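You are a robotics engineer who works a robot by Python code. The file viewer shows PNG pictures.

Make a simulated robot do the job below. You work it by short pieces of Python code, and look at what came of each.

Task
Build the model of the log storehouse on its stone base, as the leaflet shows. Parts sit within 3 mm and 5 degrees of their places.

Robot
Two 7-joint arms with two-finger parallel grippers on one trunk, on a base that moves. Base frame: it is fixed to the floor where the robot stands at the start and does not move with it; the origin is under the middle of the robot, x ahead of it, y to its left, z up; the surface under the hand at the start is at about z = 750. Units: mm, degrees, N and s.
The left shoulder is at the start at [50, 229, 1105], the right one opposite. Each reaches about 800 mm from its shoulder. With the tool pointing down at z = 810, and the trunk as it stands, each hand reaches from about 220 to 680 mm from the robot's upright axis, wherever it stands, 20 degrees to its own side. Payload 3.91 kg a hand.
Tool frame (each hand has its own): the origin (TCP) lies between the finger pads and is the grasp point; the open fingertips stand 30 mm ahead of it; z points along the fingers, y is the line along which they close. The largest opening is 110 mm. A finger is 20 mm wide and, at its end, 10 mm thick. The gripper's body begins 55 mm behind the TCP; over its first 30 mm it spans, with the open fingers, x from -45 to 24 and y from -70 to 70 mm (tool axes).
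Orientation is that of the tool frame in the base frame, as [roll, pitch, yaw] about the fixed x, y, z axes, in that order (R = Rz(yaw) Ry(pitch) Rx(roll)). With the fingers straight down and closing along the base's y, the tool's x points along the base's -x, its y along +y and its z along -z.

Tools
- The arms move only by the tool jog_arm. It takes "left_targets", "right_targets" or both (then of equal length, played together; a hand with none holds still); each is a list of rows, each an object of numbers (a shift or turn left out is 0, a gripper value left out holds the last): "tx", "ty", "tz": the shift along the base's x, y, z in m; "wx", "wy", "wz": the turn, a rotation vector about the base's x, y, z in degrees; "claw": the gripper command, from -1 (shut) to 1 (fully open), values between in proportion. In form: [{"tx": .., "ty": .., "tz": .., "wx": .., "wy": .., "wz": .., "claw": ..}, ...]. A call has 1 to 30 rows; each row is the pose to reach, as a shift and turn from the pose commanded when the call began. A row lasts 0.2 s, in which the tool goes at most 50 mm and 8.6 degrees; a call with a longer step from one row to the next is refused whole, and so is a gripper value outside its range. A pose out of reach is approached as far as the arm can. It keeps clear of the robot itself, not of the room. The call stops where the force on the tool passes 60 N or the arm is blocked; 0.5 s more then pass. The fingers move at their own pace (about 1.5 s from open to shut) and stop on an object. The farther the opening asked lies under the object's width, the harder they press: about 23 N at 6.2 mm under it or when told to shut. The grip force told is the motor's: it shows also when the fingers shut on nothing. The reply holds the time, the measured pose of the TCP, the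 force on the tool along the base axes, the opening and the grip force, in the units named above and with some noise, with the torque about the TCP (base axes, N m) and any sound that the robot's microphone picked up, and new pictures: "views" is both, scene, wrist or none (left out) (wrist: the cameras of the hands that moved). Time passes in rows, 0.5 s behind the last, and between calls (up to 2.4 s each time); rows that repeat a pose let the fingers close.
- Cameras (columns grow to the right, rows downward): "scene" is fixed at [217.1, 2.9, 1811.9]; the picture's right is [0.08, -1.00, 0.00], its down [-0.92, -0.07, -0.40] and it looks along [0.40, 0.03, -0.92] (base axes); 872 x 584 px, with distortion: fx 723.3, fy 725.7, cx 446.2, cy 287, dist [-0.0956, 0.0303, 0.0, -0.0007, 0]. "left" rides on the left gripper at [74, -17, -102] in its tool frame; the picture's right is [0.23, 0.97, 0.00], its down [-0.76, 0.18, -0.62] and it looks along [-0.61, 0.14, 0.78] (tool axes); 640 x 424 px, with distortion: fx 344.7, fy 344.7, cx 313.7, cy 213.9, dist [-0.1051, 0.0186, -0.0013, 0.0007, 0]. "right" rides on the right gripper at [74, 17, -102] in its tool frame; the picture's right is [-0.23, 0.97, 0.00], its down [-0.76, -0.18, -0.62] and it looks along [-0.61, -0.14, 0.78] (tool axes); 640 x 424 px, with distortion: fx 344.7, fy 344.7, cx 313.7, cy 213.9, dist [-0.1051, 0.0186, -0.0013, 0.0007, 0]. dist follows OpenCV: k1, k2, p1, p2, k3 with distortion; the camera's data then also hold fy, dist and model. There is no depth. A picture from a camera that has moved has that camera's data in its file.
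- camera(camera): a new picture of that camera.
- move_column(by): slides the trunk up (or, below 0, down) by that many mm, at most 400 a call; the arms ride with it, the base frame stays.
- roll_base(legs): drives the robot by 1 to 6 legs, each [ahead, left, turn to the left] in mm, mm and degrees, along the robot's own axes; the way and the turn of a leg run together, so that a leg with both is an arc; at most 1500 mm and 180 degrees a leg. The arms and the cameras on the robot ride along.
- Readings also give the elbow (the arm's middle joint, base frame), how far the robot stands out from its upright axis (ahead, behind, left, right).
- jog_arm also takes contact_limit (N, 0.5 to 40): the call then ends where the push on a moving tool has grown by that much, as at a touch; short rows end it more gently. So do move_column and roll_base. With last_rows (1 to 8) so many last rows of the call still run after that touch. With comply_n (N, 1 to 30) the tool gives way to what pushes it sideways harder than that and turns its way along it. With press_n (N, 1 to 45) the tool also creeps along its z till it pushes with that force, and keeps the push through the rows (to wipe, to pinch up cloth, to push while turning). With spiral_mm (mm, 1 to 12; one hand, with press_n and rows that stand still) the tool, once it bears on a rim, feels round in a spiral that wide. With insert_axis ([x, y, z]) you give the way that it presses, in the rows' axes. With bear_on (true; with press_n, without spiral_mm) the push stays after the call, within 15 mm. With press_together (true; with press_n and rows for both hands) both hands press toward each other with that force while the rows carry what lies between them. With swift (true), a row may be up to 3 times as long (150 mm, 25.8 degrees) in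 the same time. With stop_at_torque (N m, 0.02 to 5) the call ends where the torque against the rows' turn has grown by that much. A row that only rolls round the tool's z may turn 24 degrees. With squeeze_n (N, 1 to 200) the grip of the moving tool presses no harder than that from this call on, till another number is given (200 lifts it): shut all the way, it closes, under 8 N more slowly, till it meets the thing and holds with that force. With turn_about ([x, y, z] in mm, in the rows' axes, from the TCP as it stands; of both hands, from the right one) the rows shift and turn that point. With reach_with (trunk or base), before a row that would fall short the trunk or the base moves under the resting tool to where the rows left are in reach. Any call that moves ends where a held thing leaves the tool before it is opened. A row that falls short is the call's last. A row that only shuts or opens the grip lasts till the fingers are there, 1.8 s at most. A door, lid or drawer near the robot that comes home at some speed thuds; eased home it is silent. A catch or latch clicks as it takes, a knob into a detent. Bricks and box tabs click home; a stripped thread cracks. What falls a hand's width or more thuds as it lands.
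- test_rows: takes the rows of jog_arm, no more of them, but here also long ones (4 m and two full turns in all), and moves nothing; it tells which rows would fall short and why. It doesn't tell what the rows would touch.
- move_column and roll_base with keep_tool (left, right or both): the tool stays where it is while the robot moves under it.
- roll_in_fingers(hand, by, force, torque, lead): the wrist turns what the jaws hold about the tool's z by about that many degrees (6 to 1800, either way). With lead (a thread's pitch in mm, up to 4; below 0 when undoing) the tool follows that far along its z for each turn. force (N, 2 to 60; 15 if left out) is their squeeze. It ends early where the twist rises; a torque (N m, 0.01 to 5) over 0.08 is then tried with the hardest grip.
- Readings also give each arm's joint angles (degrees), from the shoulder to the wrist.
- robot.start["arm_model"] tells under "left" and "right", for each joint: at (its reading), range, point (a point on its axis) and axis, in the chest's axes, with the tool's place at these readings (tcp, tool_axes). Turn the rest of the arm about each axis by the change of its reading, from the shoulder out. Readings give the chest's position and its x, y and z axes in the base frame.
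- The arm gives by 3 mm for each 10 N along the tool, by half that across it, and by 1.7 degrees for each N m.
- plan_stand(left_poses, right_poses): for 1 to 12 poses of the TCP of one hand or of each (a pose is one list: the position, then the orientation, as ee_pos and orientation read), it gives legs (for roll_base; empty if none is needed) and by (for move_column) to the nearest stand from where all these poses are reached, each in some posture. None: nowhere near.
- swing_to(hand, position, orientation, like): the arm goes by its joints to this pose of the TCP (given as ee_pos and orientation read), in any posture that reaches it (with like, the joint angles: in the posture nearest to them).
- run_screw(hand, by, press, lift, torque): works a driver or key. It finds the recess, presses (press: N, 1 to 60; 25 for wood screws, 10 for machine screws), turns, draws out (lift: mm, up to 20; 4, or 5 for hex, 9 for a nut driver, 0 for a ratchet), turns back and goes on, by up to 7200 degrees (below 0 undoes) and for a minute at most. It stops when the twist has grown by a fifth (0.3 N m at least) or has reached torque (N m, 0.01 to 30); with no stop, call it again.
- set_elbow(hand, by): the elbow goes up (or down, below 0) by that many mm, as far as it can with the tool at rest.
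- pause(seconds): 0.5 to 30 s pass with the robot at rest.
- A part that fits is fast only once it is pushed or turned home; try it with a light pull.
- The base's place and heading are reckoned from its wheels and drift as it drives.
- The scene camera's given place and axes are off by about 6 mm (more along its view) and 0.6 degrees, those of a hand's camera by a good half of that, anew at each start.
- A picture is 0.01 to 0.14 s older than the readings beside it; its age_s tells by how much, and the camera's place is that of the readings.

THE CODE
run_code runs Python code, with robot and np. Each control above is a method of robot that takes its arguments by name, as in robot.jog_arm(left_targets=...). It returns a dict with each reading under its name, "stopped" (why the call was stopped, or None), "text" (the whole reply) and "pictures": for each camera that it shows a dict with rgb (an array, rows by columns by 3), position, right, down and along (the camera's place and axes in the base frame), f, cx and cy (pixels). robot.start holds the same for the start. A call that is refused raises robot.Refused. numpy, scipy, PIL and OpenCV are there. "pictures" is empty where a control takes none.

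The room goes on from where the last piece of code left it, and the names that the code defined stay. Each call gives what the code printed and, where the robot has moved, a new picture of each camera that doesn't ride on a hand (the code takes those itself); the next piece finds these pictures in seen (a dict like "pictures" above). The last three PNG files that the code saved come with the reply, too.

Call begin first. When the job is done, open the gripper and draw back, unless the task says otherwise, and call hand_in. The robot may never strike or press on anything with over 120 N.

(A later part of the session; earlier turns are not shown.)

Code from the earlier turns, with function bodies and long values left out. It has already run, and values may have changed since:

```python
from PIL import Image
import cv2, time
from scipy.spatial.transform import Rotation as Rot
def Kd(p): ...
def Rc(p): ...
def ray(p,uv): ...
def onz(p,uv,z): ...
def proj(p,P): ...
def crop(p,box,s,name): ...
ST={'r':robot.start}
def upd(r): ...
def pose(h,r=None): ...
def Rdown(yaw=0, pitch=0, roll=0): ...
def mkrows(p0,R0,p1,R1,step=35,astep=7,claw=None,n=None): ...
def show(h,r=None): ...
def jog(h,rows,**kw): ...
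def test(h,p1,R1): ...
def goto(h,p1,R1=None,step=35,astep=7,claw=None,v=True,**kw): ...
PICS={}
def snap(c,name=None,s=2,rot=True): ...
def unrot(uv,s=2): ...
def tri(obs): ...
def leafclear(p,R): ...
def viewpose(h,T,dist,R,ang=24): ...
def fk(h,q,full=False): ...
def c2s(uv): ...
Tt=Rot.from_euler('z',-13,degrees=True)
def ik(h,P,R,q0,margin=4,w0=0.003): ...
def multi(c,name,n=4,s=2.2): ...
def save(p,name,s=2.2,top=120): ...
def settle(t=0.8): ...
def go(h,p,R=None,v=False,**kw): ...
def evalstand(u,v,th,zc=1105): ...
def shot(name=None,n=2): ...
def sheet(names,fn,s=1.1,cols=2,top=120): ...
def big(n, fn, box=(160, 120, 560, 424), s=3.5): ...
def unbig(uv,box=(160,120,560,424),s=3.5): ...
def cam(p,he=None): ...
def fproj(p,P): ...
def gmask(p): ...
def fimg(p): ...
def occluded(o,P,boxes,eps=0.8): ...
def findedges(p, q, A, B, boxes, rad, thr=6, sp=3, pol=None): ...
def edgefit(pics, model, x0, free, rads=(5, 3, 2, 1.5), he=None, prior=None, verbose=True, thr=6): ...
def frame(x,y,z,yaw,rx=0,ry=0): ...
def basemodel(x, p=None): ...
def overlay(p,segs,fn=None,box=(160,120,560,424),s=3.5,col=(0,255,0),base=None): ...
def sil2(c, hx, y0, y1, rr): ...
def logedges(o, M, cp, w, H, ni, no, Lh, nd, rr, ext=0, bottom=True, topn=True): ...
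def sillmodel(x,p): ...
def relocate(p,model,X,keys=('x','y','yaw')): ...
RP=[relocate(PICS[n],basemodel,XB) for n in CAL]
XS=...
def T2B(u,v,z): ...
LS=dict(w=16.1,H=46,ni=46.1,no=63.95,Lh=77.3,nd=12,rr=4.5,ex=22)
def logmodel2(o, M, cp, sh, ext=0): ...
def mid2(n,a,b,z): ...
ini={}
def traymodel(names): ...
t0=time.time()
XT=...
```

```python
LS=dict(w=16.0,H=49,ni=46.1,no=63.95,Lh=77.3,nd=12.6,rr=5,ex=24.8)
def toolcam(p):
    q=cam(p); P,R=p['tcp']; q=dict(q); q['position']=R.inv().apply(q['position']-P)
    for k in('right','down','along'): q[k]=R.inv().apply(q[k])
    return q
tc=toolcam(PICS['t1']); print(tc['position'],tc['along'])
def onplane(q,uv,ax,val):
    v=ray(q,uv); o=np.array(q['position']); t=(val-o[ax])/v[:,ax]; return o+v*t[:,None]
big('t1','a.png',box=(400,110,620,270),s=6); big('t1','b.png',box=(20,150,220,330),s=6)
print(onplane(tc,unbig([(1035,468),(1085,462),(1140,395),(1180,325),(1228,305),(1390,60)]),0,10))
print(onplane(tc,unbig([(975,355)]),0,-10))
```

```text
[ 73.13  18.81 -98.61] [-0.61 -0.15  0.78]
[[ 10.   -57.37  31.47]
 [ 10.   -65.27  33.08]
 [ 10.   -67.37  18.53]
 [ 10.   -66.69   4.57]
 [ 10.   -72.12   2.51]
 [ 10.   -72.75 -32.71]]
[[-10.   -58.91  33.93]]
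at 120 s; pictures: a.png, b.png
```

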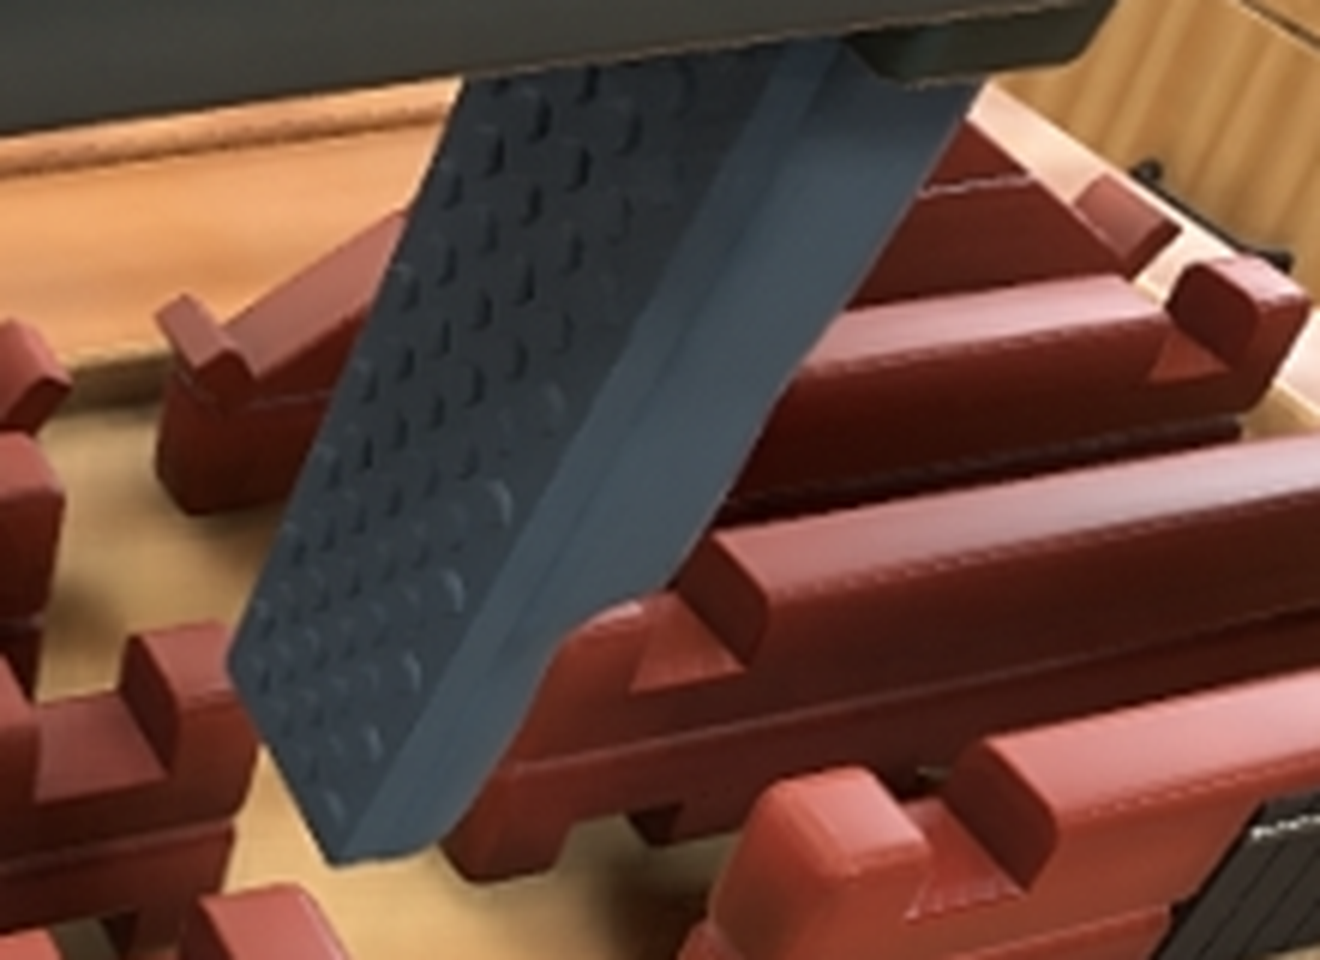

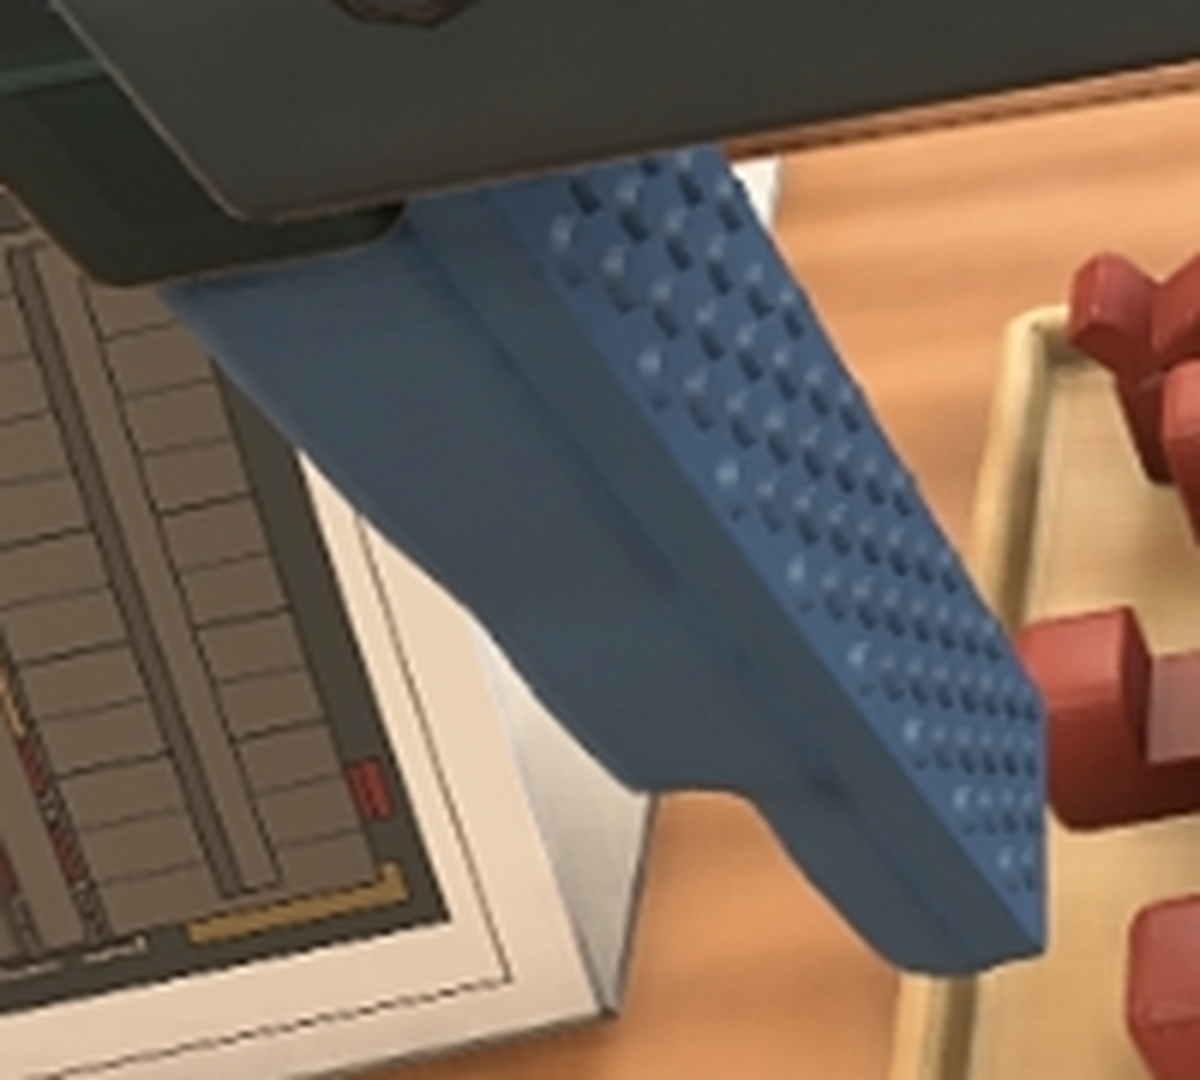

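```python
go('right',T2B(520,170,920),Rdown(-103,0))
L=[(-103,0,(470,190,870)),(-60,0,(455,195,870)),(-13,10,(440,190,860)),(-13,-10,(470,190,860))]
for i,(yaw,pitch,q) in enumerate(L):
    R=Rdown(yaw,pitch); q=T2B(*q); t=test('right',q,R)
    if 'every' not in t : print(i,t[:150]); continue
    go('right',q,R); shot('s%d'%i)
bx=(220,230,480,424)
ims=[np.array(Image.fromarray(PICS['s%d'%i]['rgb'][::-1,::-1].copy()).crop(bx).resize((780,582),Image.LANCZOS)) for i in range(4)]
Image.fromarray(np.vstack([np.hstack(ims[:2]),np.hstack(ims[2:])])).save('a.png')
```

```text
2 right hand would fall short: row 7 (row 7: joint 4 at its end (1 is at the shoulder); short by 6.0 mm and 8.0 degrees; the last pose is in reach with 
Traceback (most recent call last):
  File "code32", line 9, in <module>
    ims=[np.array(Image.fromarray(PICS['s%d'%i]['rgb'][::-1,::-1].copy()).crop(bx).resize((780,582),Image.LANCZOS)) for i in range(4)]
                                  ~~~~^^^^^^^^^
KeyError: 's2'
at 130 s; pictures: scene
```

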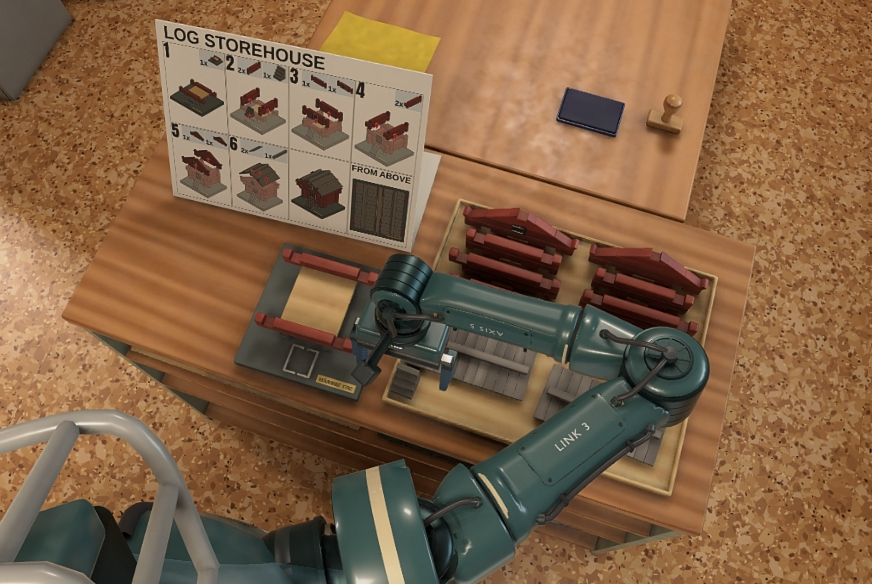

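```python
bx=(240,220,460,424)
for n,f in zip(['s0','s1','s3'],'abc'): big(n,f+'.png',box=bx,s=4)
```

```text
at 130 s; pictures: a.png, b.png, c.png
```

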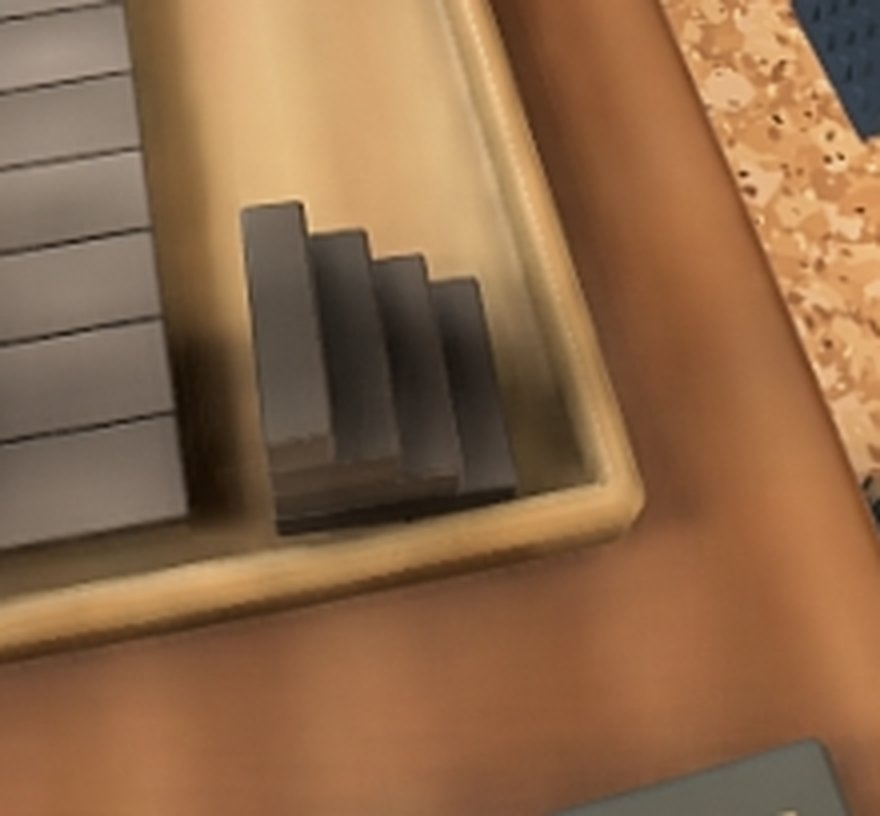

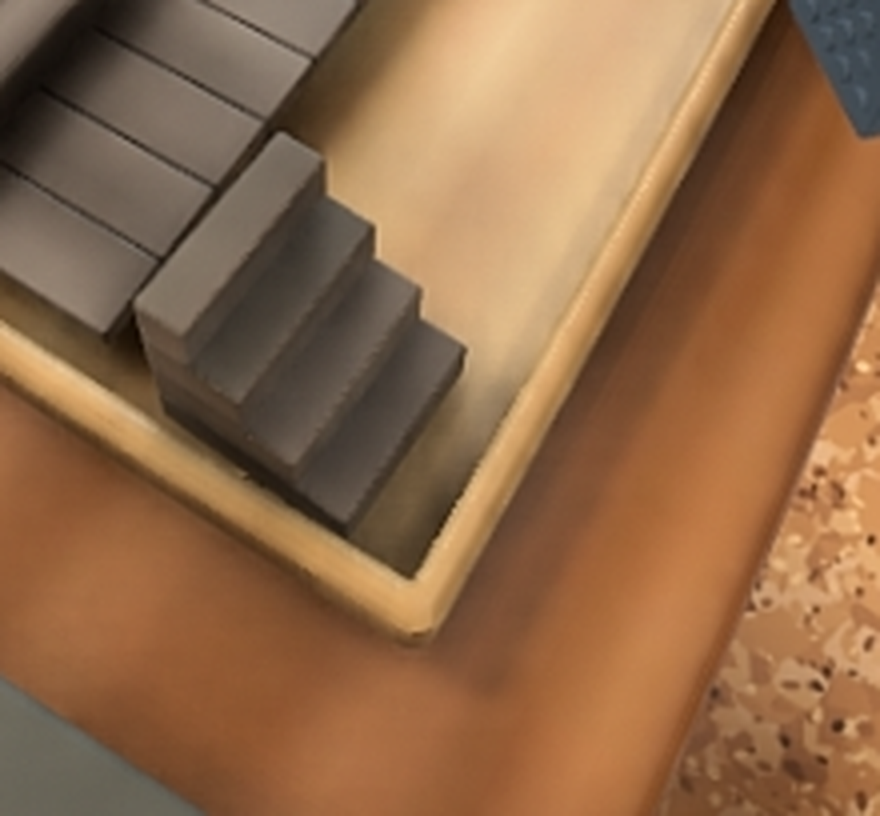

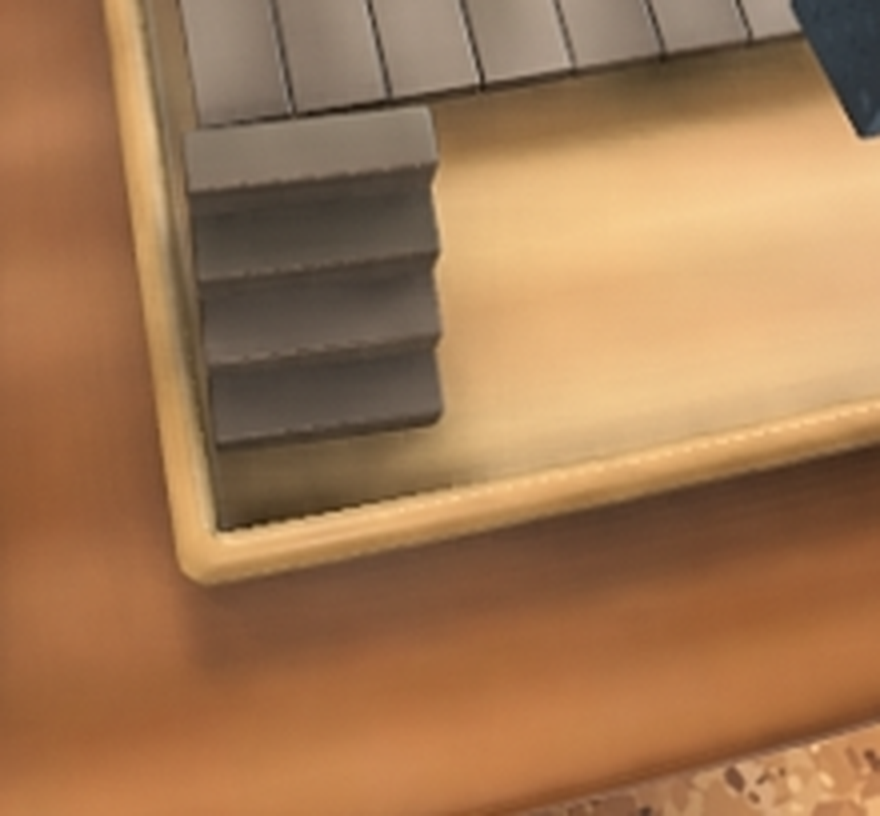

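```python
def trib(d,box,s): return tri([(cam(PICS[n]),unbig(uv,box,s)) for n,uv in d.items()])
bx=(240,220,460,424)
for k,d in {'topBR':{'s0':(241,209),'s1':(279,130),'s3':(430,105)},'topFR':{'s0':(303,201),'s1':(324,156),'s3':(438,163)},'topBL':{'s0':(268,446),'s1':(135,303),'s3':(185,131)},'topFL':{'s0':(330,434),'s1':(183,336),'s3':(189,191)},
 'lowFR':{'s0':(477,277),'s1':(466,348),'s3':(442,420)},'lowFL':{'s0':(514,486),'s1':(346,527),'s3':(219,446)},'rim':{'s0':(606,483),'s1':(415,580),'s3':(217,534)}}.items():
    X,e=trib(d,bx,4); print(k,X,Tt.inv().apply(X),e)
def stairmodel(x,p,o=None,M=None):
    if o is None: o,M=frame(x['x'],x['y'],x['z'],x['yaw'])
    W=lambda a,b,z:o+M@np.array([a,b,z]); hw,d,h=x['hw'],x['d'],x['h']; S=[];B=[]; c=(cam(p)['position']-o)@M
    for i in range(4):
        a0=-2*d+i*d; z=(i+1)*h
        S+=[(W(a0,-hw+1,z),W(a0,hw-1,z)),(W(a0+1,hw,z),W(a0+d-1,hw,z)),(W(a0+1,-hw,z),W(a0+d-1,-hw,z))]
        B.append((W((a0+2*d)/2,0,z-h/2),M,((2*d-a0)/2-.2,hw-.2,h/2-.1)))
    S.append((W(2*d,-hw+1,4*h),W(2*d,hw-1,4*h)))
    for sg in(1,-1): S.append((W(2*d,sg*hw,2*h),W(2*d,sg*hw,4*h-1)))
    return S,B
def framemodel(x,p):
    S,B=sillmodel(x,p); o,M=frame(x['x'],x['y'],0,x['yaw']); W=lambda a,b,z: o+M@np.array([a,b,z]); z=x['fz']; a0,a1,hb,t=x['fa0'],x['fa1'],x['fb'],x['ft']; S=[]
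    for e in (0,t):
        for sg in(1,-1):
            S+=[(W(a0+t+1,sg*(hb-e),z),W(a1-t-1,sg*(hb-e),z)),(W(a0+e,sg*4,z),W(a0+e,sg*(hb-t-1),z)),(W(a1-e,sg*4,z),W(a1-e,sg*(hb-t-1),z))]
    return S,B
XS.update(fz=770,fa0=-111.5,fa1=-67,fb=21,ft=3)
XS=edgefit([RP[i] for i in(4,5,12,13,15,16)],framemodel,XS,['fz','fa0','fa1','fb','ft'],rads=(2,1.5,1))
overlay(RP[15],framemodel(XS,RP[15])[0],'a.png',box=(220,300,420,424),s=6);
```

```text
topBR [507.69  58.99 793.43] [481.41 171.69 793.43] [0.8, 1.2, 0.5]
topFR [499.55  62.28 794.68] [472.73 173.05 794.68] [0.9, 1.4, 0.7]
topBL [518.46  91.31 793.35] [484.63 205.6  793.35] [0.9, 1.2, 0.4]
topFL [510.54  93.84 793.2 ] [476.35 206.28 793.2 ] [0.7, 1.2, 0.9]
lowFR [472.99  71.2  761.74] [444.85 175.78 761.74] [0.7, 1.4, 1.2]
lowFL [484.13 102.39 758.37] [448.69 208.68 758.37] [0.6, 1.1, 0.9]
rim [472.39 108.16 761.16] [435.95 211.66 761.16] [1.2, 1.5, 0.5]
{'fz': 770.52, 'fa0': -111.35, 'fa1': -67.44, 'fb': 21.0, 'ft': 2.89}
n [110, 54, 78, 92, 112, 106] med [0.29, 0.13, 0.11, 0.23, 0.1, 0.2]
at 130 s; pictures: a.png
```

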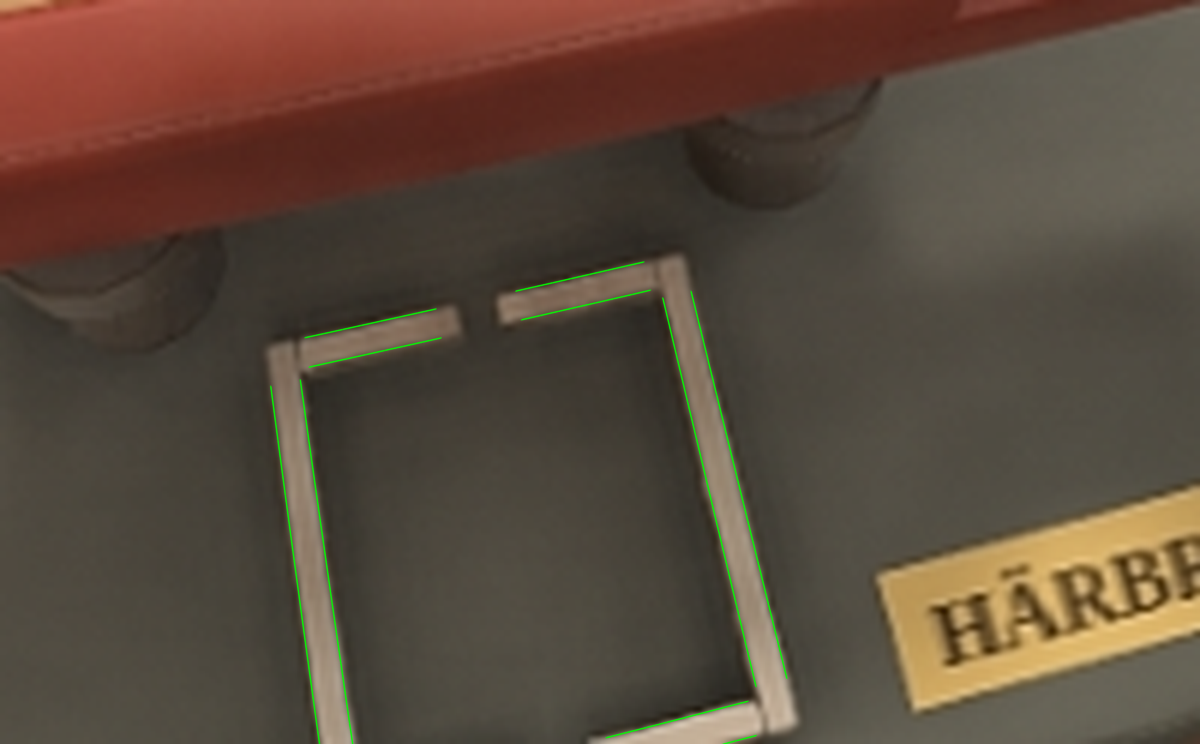

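```python
c=T2B(465,190.5,0)
X0=dict(x=c[0],y=c[1],z=750,yaw=-19,hw=17,d=9,h=11)
XST=edgefit([PICS[n] for n in('s0','s1','s3')],stairmodel,X0,list(X0),rads=(4,3,2,1.5))
XST2=edgefit([PICS[n] for n in('s0','s1','s3','cc5','cc7','c1','cc3','c2')],stairmodel,XST,list(X0),rads=(3,2,1.5))
for n in ('s0','s1','s3'): edgefit([PICS[n]],stairmodel,XST2,['x','y','yaw'],rads=(3,2,1.5))
overlay(PICS['s1'],stairmodel(XST2,PICS['s1'])[0],'a.png',box=bx,s=4);overlay(PICS['cc5'],stairmodel(XST2,PICS['cc5'])[0],'b.png',box=(460,200,640,380),s=4);
```

```text
{'x': 496.25, 'y': 81.4, 'z': 749.3, 'yaw': -18.79, 'hw': 17.42, 'd': 9.29, 'h': 10.79}
n [119, 68, 119] med [0.22, 1.08, 0.28]
{'x': 496.2, 'y': 81.41, 'z': 749.51, 'yaw': -18.69, 'hw': 17.44, 'd': 9.3, 'h': 10.57}
n [120, 51, 125, 69, 36, 60, 11, 42] med [0.26, 1.03, 0.31, 0.38, 1.25, 0.57, 1.4, 1.2]
{'x': 496.16, 'y': 81.05, 'yaw': -19.32}
n [120] med [0.18]
{'x': 497.42, 'y': 81.12, 'yaw': -18.25}
n [100] med [0.19]
{'x': 496.3, 'y': 81.46, 'yaw': -18.25}
n [124] med [0.22]
at 130 s; pictures: a.png, b.png
```

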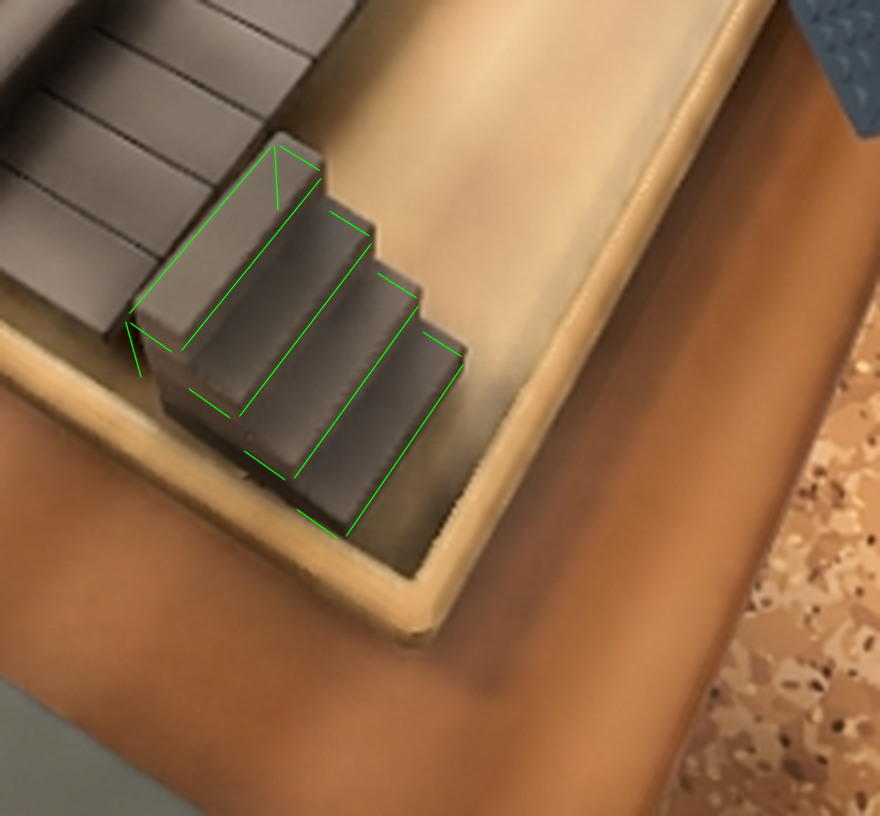

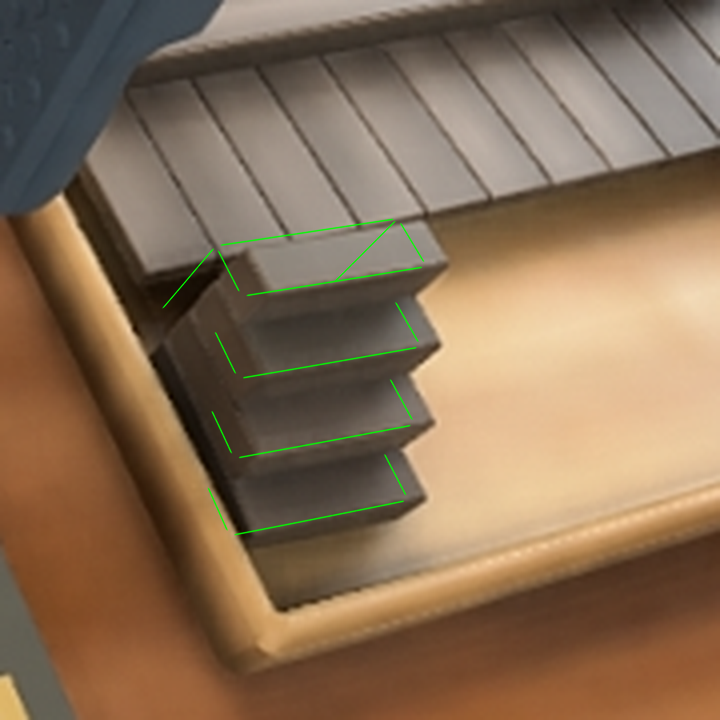

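```python
def claw(mm): return float(np.clip(mm/55.-1,-1,1))
def setgrip(mm,h='right',n=2,**kw):
    r=jog(h,[{'claw':claw(mm)}]*n,**kw); return r
XST=dict(XST2,z=754,hw=17,d=9,h=10.5)
for n in ('s0','s1','s3'): edgefit([PICS[n]],stairmodel,XST,['x','y','yaw'],rads=(5,3,2,1.5))
XST=edgefit([PICS[n] for n in('s0','s1','s3','cc5')],stairmodel,XST,['x','y','yaw','z','h'],rads=(5,3,2,1.5))
o,M=frame(XST['x'],XST['y'],0,XST['yaw']); q=o+M@[6,0,845]; print(q,test('right',q,Rdown(XST['yaw'])))
setgrip(52); go('right',q,Rdown(XST['yaw']),v=True); p=shot('s4')
x=edgefit([p],stairmodel,XST,['x','y','yaw'],rads=(5,3,2,1.5))
overlay(p,stairmodel(x,p)[0],'a.png');
```

```text
{'x': 497.17, 'y': 82.56, 'yaw': -19.17}
n [120] med [0.29]
{'x': 496.0, 'y': 80.81, 'yaw': -18.39}
n [111] med [0.28]
{'x': 495.2, 'y': 82.14, 'yaw': -18.13}
n [126] med [0.3]
{'x': 496.3, 'y': 80.71, 'yaw': -17.81, 'z': 743.35, 'h': 12.08}
n [103, 45, 113, 68] med [0.66, 1.41, 0.25, 0.27]
[502.01  78.88 845.  ] every row is in reach
right pos [503.2, 78.9, 844.8] ori [179.8, -0.1, 162.1] F [0.4, 0.4, -0.3] T [0.01, -0.02, -0.01] open 52.1 grip 0.0 stop None t 132.8
{'x': 498.07, 'y': 81.48, 'yaw': -17.78}
n [129] med [0.21]
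at 133 s; pictures: scene, a.png
```

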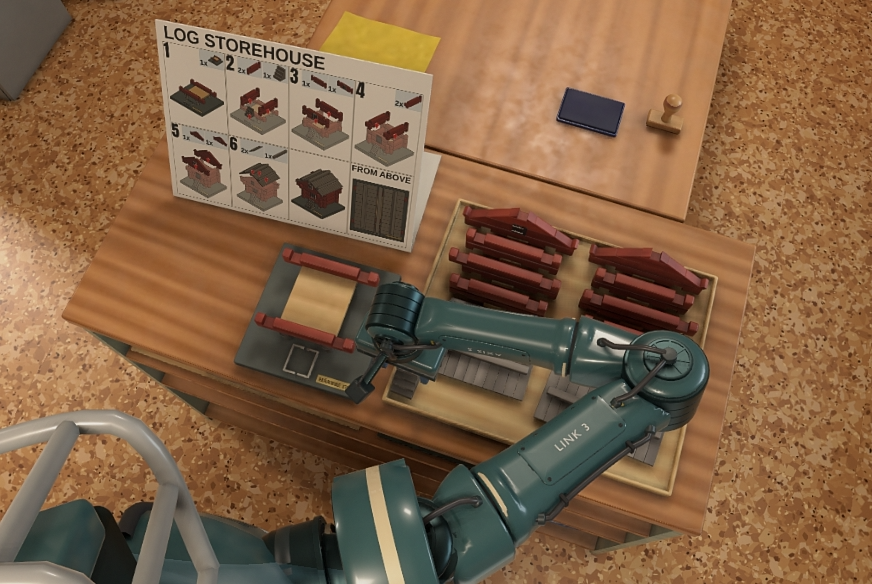

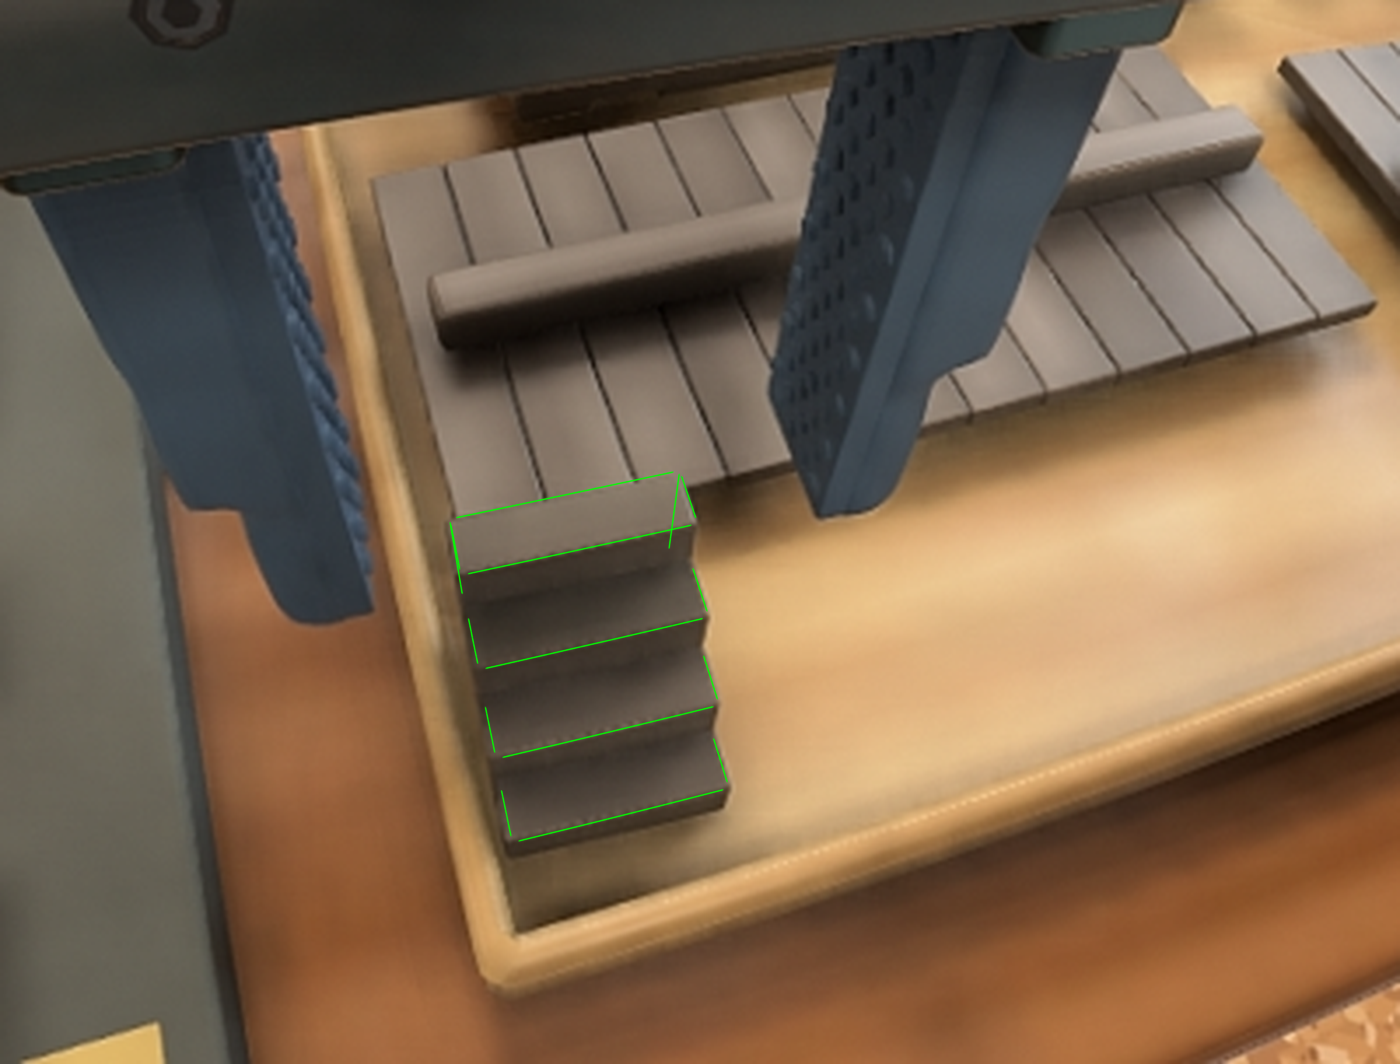

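```python
go('right',[540,150,900],Rdown(-13.4))
P0=np.array([545,225,885.]); R0=Rdown(-13.4); HY=[]
XS6=dict(XS,z=0,rx=0,ry=0)
def base6(x,p):
    # whole base model moved by a rigid offset
    o0,M0=frame(XS['x'],XS['y'],800,XS['yaw']); o,M=frame(x['x'],x['y'],800+x['z'],x['yaw'],x['rx'],x['ry']); A=M@M0.T
    q=dict(p); cq=cam(p); q['position']=p['position']+(A.T@(cq['position']-o)+o0-cq['position'])
    S,B=sillmodel(XS,q); S=S+framemodel(XS,q)[0]; T=lambda P:A@(P-o0)+o
    return [None if s is None else (T(s[0]),T(s[1])) for s in S],[(T(c),A@m,h) for c,m,h in B]
for d,dy in [((0,0,25),0),((25,0,0),0),((-25,0,0),0),((0,25,0),0),((0,-25,0),0),((0,0,-15),0),((0,0,0),8),((0,0,0),-8),((0,0,25),0)]:
    go('right',P0+d,Rdown(-13.4+dy)); go('right',P0,R0); settle(); p=shot(); r=ST['r']
    x=edgefit([p],base6,XS6,['x','y','z','yaw'],rads=(3,1.5),verbose=False)
    P,Rt=fk('right',r['right_joint angles']); Pb=np.array(r['chest axes']).T@P+r['chest position']
    print(d,dy,'meas-cmd',pose('right')[0]-P0,(pose('right')[1]*R0.inv()).as_rotvec(degrees=True),'house',np.array([x[k]-XS6[k] for k in('x','y','z','yaw')]),'fk-meas',Pb-pose('right')[0],np.median(np.abs(edgefit.rs[0])).round(2)); HY.append((p,r))
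```

```text
(0, 0, 25) 0 meas-cmd [-1.3 -1.5  1.9] [-0.07  0.12  0.2 ] house [ 1.12 -0.17 -0.04 -0.05] fk-meas [ 0.3   1.64 -0.82] 0.12
(25, 0, 0) 0 meas-cmd [1.3 2.2 0.4] [-0.1   0.02  0.1 ] house [ 0.43 -0.91 -0.94 -0.12] fk-meas [-0.93  1.15  0.12] 0.11
(-25, 0, 0) 0 meas-cmd [-1.4  1.5  0.5] [ 0.32  0.03 -0.3 ] house [ 0.03  0.9  -0.06 -0.07] fk-meas [-0.2  -0.14 -0.11] 0.11
(0, 25, 0) 0 meas-cmd [ 0.5  1.2 -1.9] [-0.07  0.12  0.3 ] house [ 0.32 -0.28 -0.81 -0.08] fk-meas [ 1.45 -1.15  0.85] 0.12
(0, -25, 0) 0 meas-cmd [-2.9  0.4  0.2] [ 0.1  -0.44 -0.3 ] house [ 0.73  0.56  1.25 -0.06] fk-meas [ 1.65 -1.11 -0.29] 0.1
(0, 0, -15) 0 meas-cmd [ 1.3 -0.9 -1. ] [-0.05  0.22  0.3 ] house [-0.92 -0.08 -0.35 -0.09] fk-meas [1.23 1.3  0.92] 0.12
(0, 0, 0) 8 meas-cmd [ 1.2 -1.7  0.5] [0.31 0.03 0.2 ] house [ 0.18 -0.42  0.64 -0.23] fk-meas [-0.26  0.98  0.59] 0.1
(0, 0, 0) -8 meas-cmd [ 0.5 -1.7 -0.2] [ 0.02  0.1  -0.5 ] house [ 0.64 -0.76 -0.61 -0.09] fk-meas [ 0.01  1.57 -0.04] 0.11
(0, 0, 25) 0 meas-cmd [0.3 0.2 0.1] [0.22 0.05 0.4 ] house [ 0.98 -0.01  0.96 -0.05] fk-meas [ 0.56 -1.13 -0.7 ] 0.12
at 168 s; pictures: scene
```

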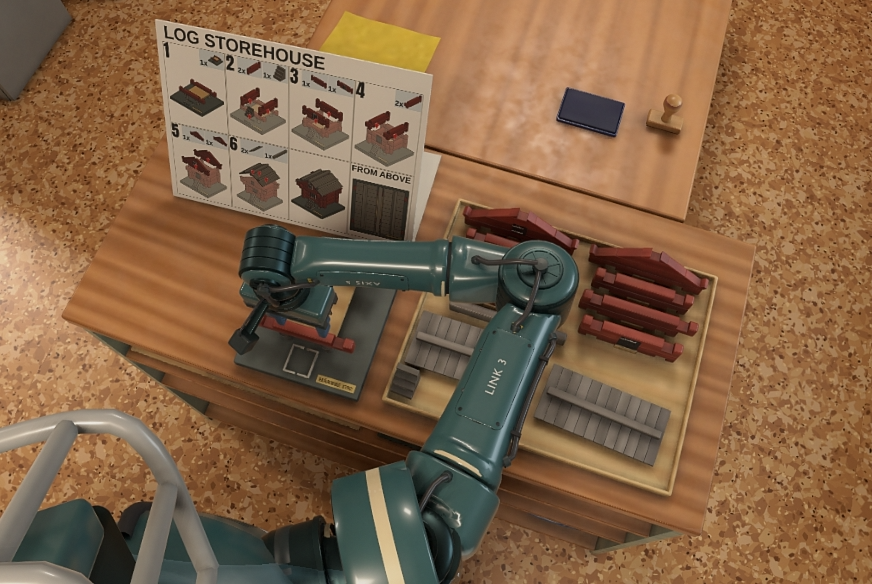

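```python
def rel(d,w=(0,0,0),h='right',step=30,astep=7,hold=0,**kw):
    rows=mkrows(np.zeros(3),Rot.identity(),d,Rot.from_rotvec(w,degrees=True),step,astep); rows+= [rows[-1]]*hold
    return jog(h,rows,**kw)
def truepose(p,model=None,X=None,keys=('x','y','z','yaw'),rads=(3,1.5)):
    x=edgefit([p],base6,XS6,list(keys),rads=rads,verbose=False)
    o0,M0=frame(XS['x'],XS['y'],800,XS['yaw']); o,M=frame(x['x'],x['y'],800+x['z'],x['yaw'],x['rx'],x['ry']); A=M0@M.T
    P,R=p['tcp']; return A@(P-o)+o0,Rot.from_matrix(A)*R
def rep(tag):
    settle(1.0); p=shot(); P,R=truepose(p,keys=('x','y','z','yaw','rx','ry')); r=ST['r']; Pf,Rt=fk('right',r['right_joint angles']); Pb=np.array(r['chest axes']).T@Pf+r['chest position']
    print(tag,'true',P-P0,(R*R0.inv()).as_rotvec(degrees=True),'meas',pose('right')[0]-P0,(pose('right')[1]*R0.inv()).as_rotvec(degrees=True),'fk',Pb-P0)
rep('start')
for d in [(0,0,25),(25,0,0),(-25,0,0),(0,25,0),(0,-25,0)]:
    rel(d); rel(-np.array(d)); rep(d)
for d in [(0.5,0,0),(0.5,0,0),(-0.5,0,0),(0,0.5,0),(0,-0.5,0),(0,-0.5,0)]:
    rel(d); rep(d)
```

```text
start true [-0.83 -0.51 -0.97] [ 0.48 -0.04  0.48] meas [0.3 0.1 0.1] [0.22 0.05 0.4 ] fk [ 0.86 -0.93 -0.6 ]
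(0, 0, 25) true [-0.14 -1.1  -1.56] [ 0.48 -0.01  0.48] meas [ 1.  -0.5 -0.5] [0.22 0.05 0.4 ] fk [ 0.67 -1.08 -0.88]
(25, 0, 0) true [ 0.68 -1.55  0.75] [ 0.36 -0.1   0.38] meas [ 1.6 -1.6  0.3] [0.22 0.05 0.3 ] fk [ 1.81 -0.27 -0.36]
(-25, 0, 0) true [ 2.77 -3.02 -0.25] [ 0.48 -0.09  0.39] meas [ 3.  -1.4 -0.6] [0.22 0.05 0.3 ] fk [ 1.79 -1.52 -0.62]
(0, 25, 0) true [ 2.14 -1.86  0.79] [0.64 0.02 0.41] meas [ 2.8 -1.3  0.7] [0.22 0.05 0.3 ] fk [ 2.01 -1.73  0.33]
(0, -25, 0) true [ 1.5  -1.23  0.86] [ 0.56 -0.33  0.33] meas [ 1.6 -1.   0.1] [ 0.29 -0.07  0.2 ] fk [ 1.12 -0.99  1.82]
(0.5, 0, 0) true [ 1.51 -1.2   0.79] [ 0.55 -0.32  0.34] meas [ 1.6 -1.   0.1] [ 0.29 -0.07  0.2 ] fk [ 1.12 -0.99  1.82]
(0.5, 0, 0) true [ 2.09 -0.96  0.14] [ 0.7  -0.07  0.29] meas [ 2.9 -0.5  0.5] [ 0.29 -0.07  0.2 ] fk [ 2.17 -1.12  1.72]
(-0.5, 0, 0) true [ 1.04 -2.26  0.97] [0.67 0.   0.33] meas [ 2.3 -1.4  0.8] [ 0.29 -0.07  0.2 ] fk [ 1.12 -0.99  1.82]
(0, 0.5, 0) true [0.51 0.2  0.8 ] [ 0.63 -0.1   0.39] meas [0.5 0.5 1.5] [ 0.29 -0.07  0.2 ] fk [0.96 0.09 1.8 ]
(0, -0.5, 0) true [ 0.62 -0.26 -0.65] [ 0.52 -0.18  0.34] meas [ 0.8 -0.4 -1. ] [ 0.29 -0.07  0.2 ] fk [ 0.89 -1.1   0.69]
(0, -0.5, 0) true [ 0.59 -0.21 -0.63] [ 0.51 -0.18  0.34] meas [ 0.8 -0.4 -1. ] [ 0.29 -0.07  0.2 ] fk [ 0.89 -1.1   0.69]
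at 190 s; pictures: scene
```

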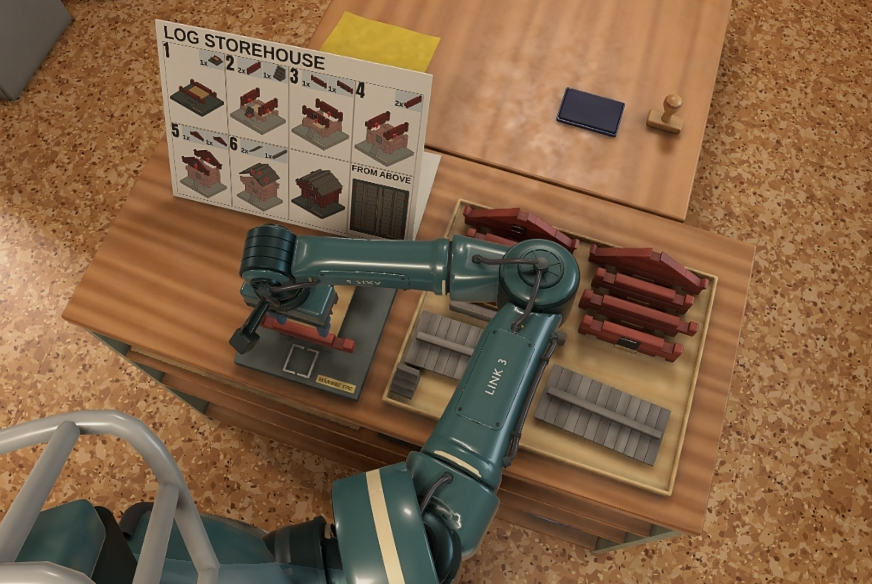

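```python
XST.update(z=751,h=11,x=497,y=81.5,yaw=-18.3)
o,M=frame(XST['x'],XST['y'],0,XST['yaw'])
go('right',[520,130,890],Rdown(XST['yaw'])); go('right',o+M@[7,0,840],Rdown(XST['yaw']))
p=shot(); x=edgefit([p],stairmodel,XST,['x','y','yaw'],rads=(5,3,2,1.5)); x2=edgefit([p],stairmodel,x,['x','y','yaw','z','h'],rads=(2,1.5))
o,M=frame(x['x'],x['y'],0,x['yaw'])
go('right',o+M@[7,0,801],Rdown(x['yaw']),step=8,contact_limit=4,v=True); p=shot('s5')
x3=edgefit([p],stairmodel,x,['x','y','yaw'],rads=(5,3,2,1.5)); x2=edgefit([p],stairmodel,x3,['x','y','yaw','z','h'],rads=(2,1.5))
overlay(p,stairmodel(x3,p)[0],'a.png');
```

```text
{'x': 496.25, 'y': 80.95, 'yaw': -18.01}
n [141] med [0.28]
{'x': 496.78, 'y': 80.31, 'yaw': -17.76, 'z': 747.45, 'h': 11.63}
n [133] med [0.21]
right pos [502.9, 79.7, 801.6] ori [180.0, 0.1, 161.7] F [0.3, 0.5, 0.0] T [0.03, 0.0, 0.0] open 52.1 grip 0.0 stop None t 196.8
{'x': 495.93, 'y': 80.8, 'yaw': -18.23}
n [166] med [0.34]
{'x': 495.14, 'y': 81.7, 'yaw': -18.69, 'z': 754.18, 'h': 10.5}
n [169] med [0.27]
at 197 s; pictures: scene, a.png
```

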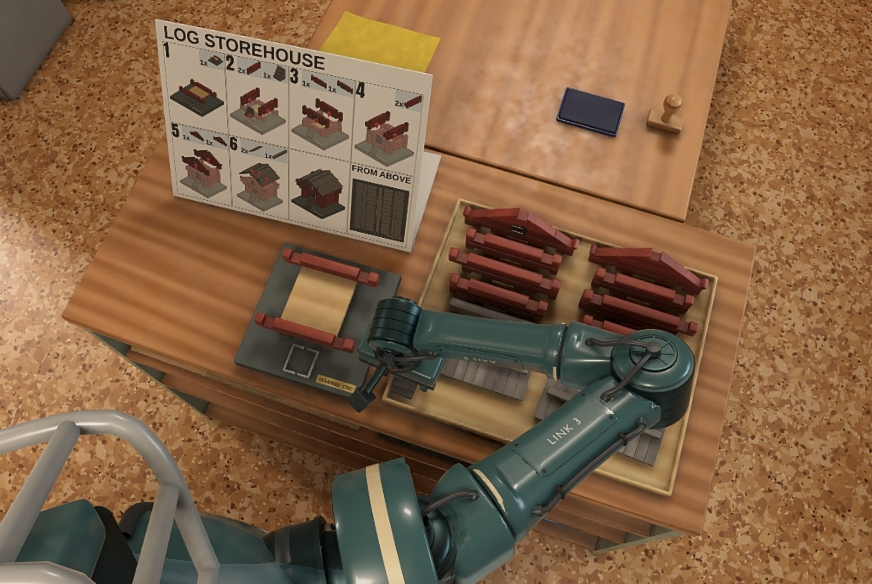

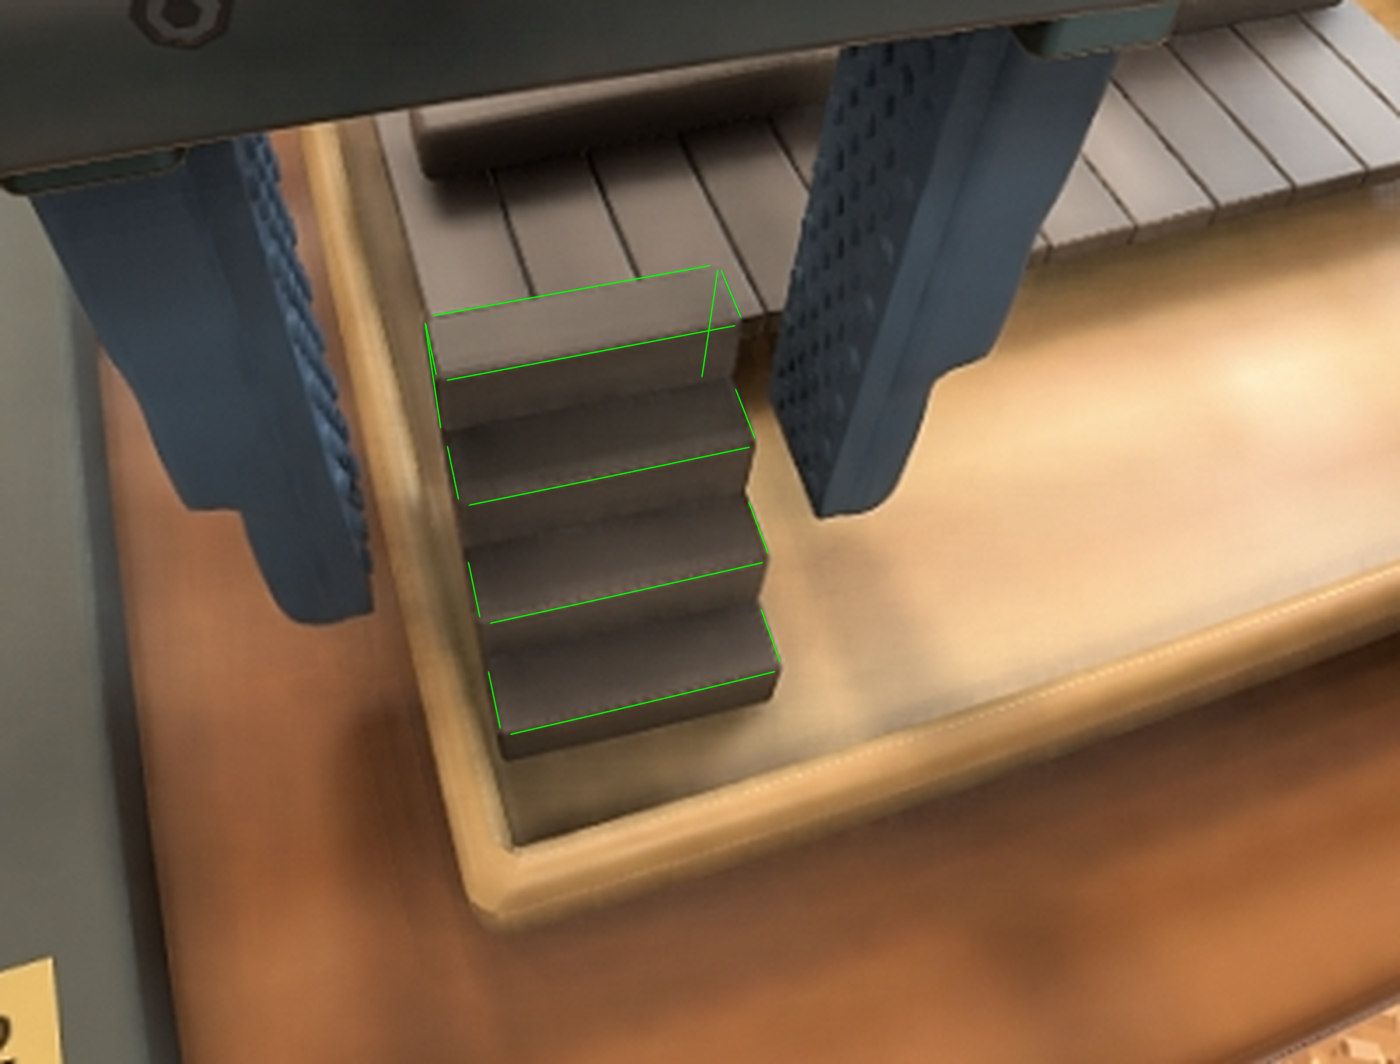

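```python
XST.update(x2)
r=jog('right',[{'claw':-1}]*3,squeeze_n=20); settle(); show('right'); p0=shot('s6')
x=edgefit([p0],stairmodel,XST,['x','y','yaw'],rads=(4,2,1.5))
rel((0,0,25),step=10); rel((0,0,50)); settle(); show('right')
def H2B(a,b,z):
    o,M=frame(XS['x'],XS['y'],0,XS['yaw']); return o+M@np.array([a,b,z],float)
# stairs in the tool frame
P,R=p0['tcp']; o,M=frame(x['x'],x['y'],x['z'],x['yaw']); IH=(R.inv().apply(o-P),R.inv()*Rot.from_matrix(M)); print(IH[0],(IH[1]*Rot.from_euler('y',180,degrees=True)).as_rotvec(degrees=True))
def tcpfor(o,Ro,IH):
    R=Ro*IH[1].inv(); return o-R.apply(IH[0]),R
RH=Rot.from_euler('z',XS['yaw'],degrees=True)
q,R=tcpfor(H2B(-89.4,0,767.3+60),RH,IH); go('right',q,R,v=True)
q,R=tcpfor(H2B(-92,0,767.3+12),RH,IH); go('right',q,R,step=10,contact_limit=3,v=True); p=shot('s7'); big('s7','a.png')
```

```text
right pos [502.9, 79.7, 801.7] ori [-180.0, 0.2, 161.9] F [-0.6, 0.1, -1.5] T [0.03, 0.03, -0.02] open 33.3 grip 17.6 stop None t 199.0
{'x': 495.5, 'y': 82.79, 'yaw': -18.44}
n [145] med [0.3]
right pos [502.8, 79.0, 876.7] ori [-180.0, 0.2, 161.9] F [1.4, 0.6, -0.3] T [0.05, 0.0, 0.0] open 33.3 grip 18.5 stop None t 201.8
[ 8.16  0.63 47.49] [0.   0.2  0.34]
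right pos [524.0, 239.8, 875.6] ori [179.9, 0.0, 166.9] F [-0.2, 0.1, -0.4] T [-0.03, 0.01, 0.03] open 3.7 grip 0.1 stop stopped in row 5 (right hand): the held thing left the tool; the commanded pose is now the measured one t 203.7
right pos [524.0, 239.8, 875.6] ori [179.9, 0.0, 166.9] F [0.8, -0.2, 1.0] T [-0.01, -0.01, 0.0] open 0.0 grip 15.1 stop None t 204.5
right pos [523.9, 239.8, 875.6] ori [179.9, 0.0, 166.9] F [0.2, 1.1, -0.6] T [0.02, 0.05, 0.01] open 0.0 grip 15.1 stop stopped in row 1 (right hand): the held thing left the tool; the commanded pose is now the measured one t 205.2
right pos [524.0, 239.8, 875.7] ori [179.9, 0.0, 166.9] F [0.4, -0.7, 0.3] T [-0.01, 0.02, 0.0] open 0.0 grip 14.6 stop None t 206.0
at 206 s; pictures: scene, a.png
```

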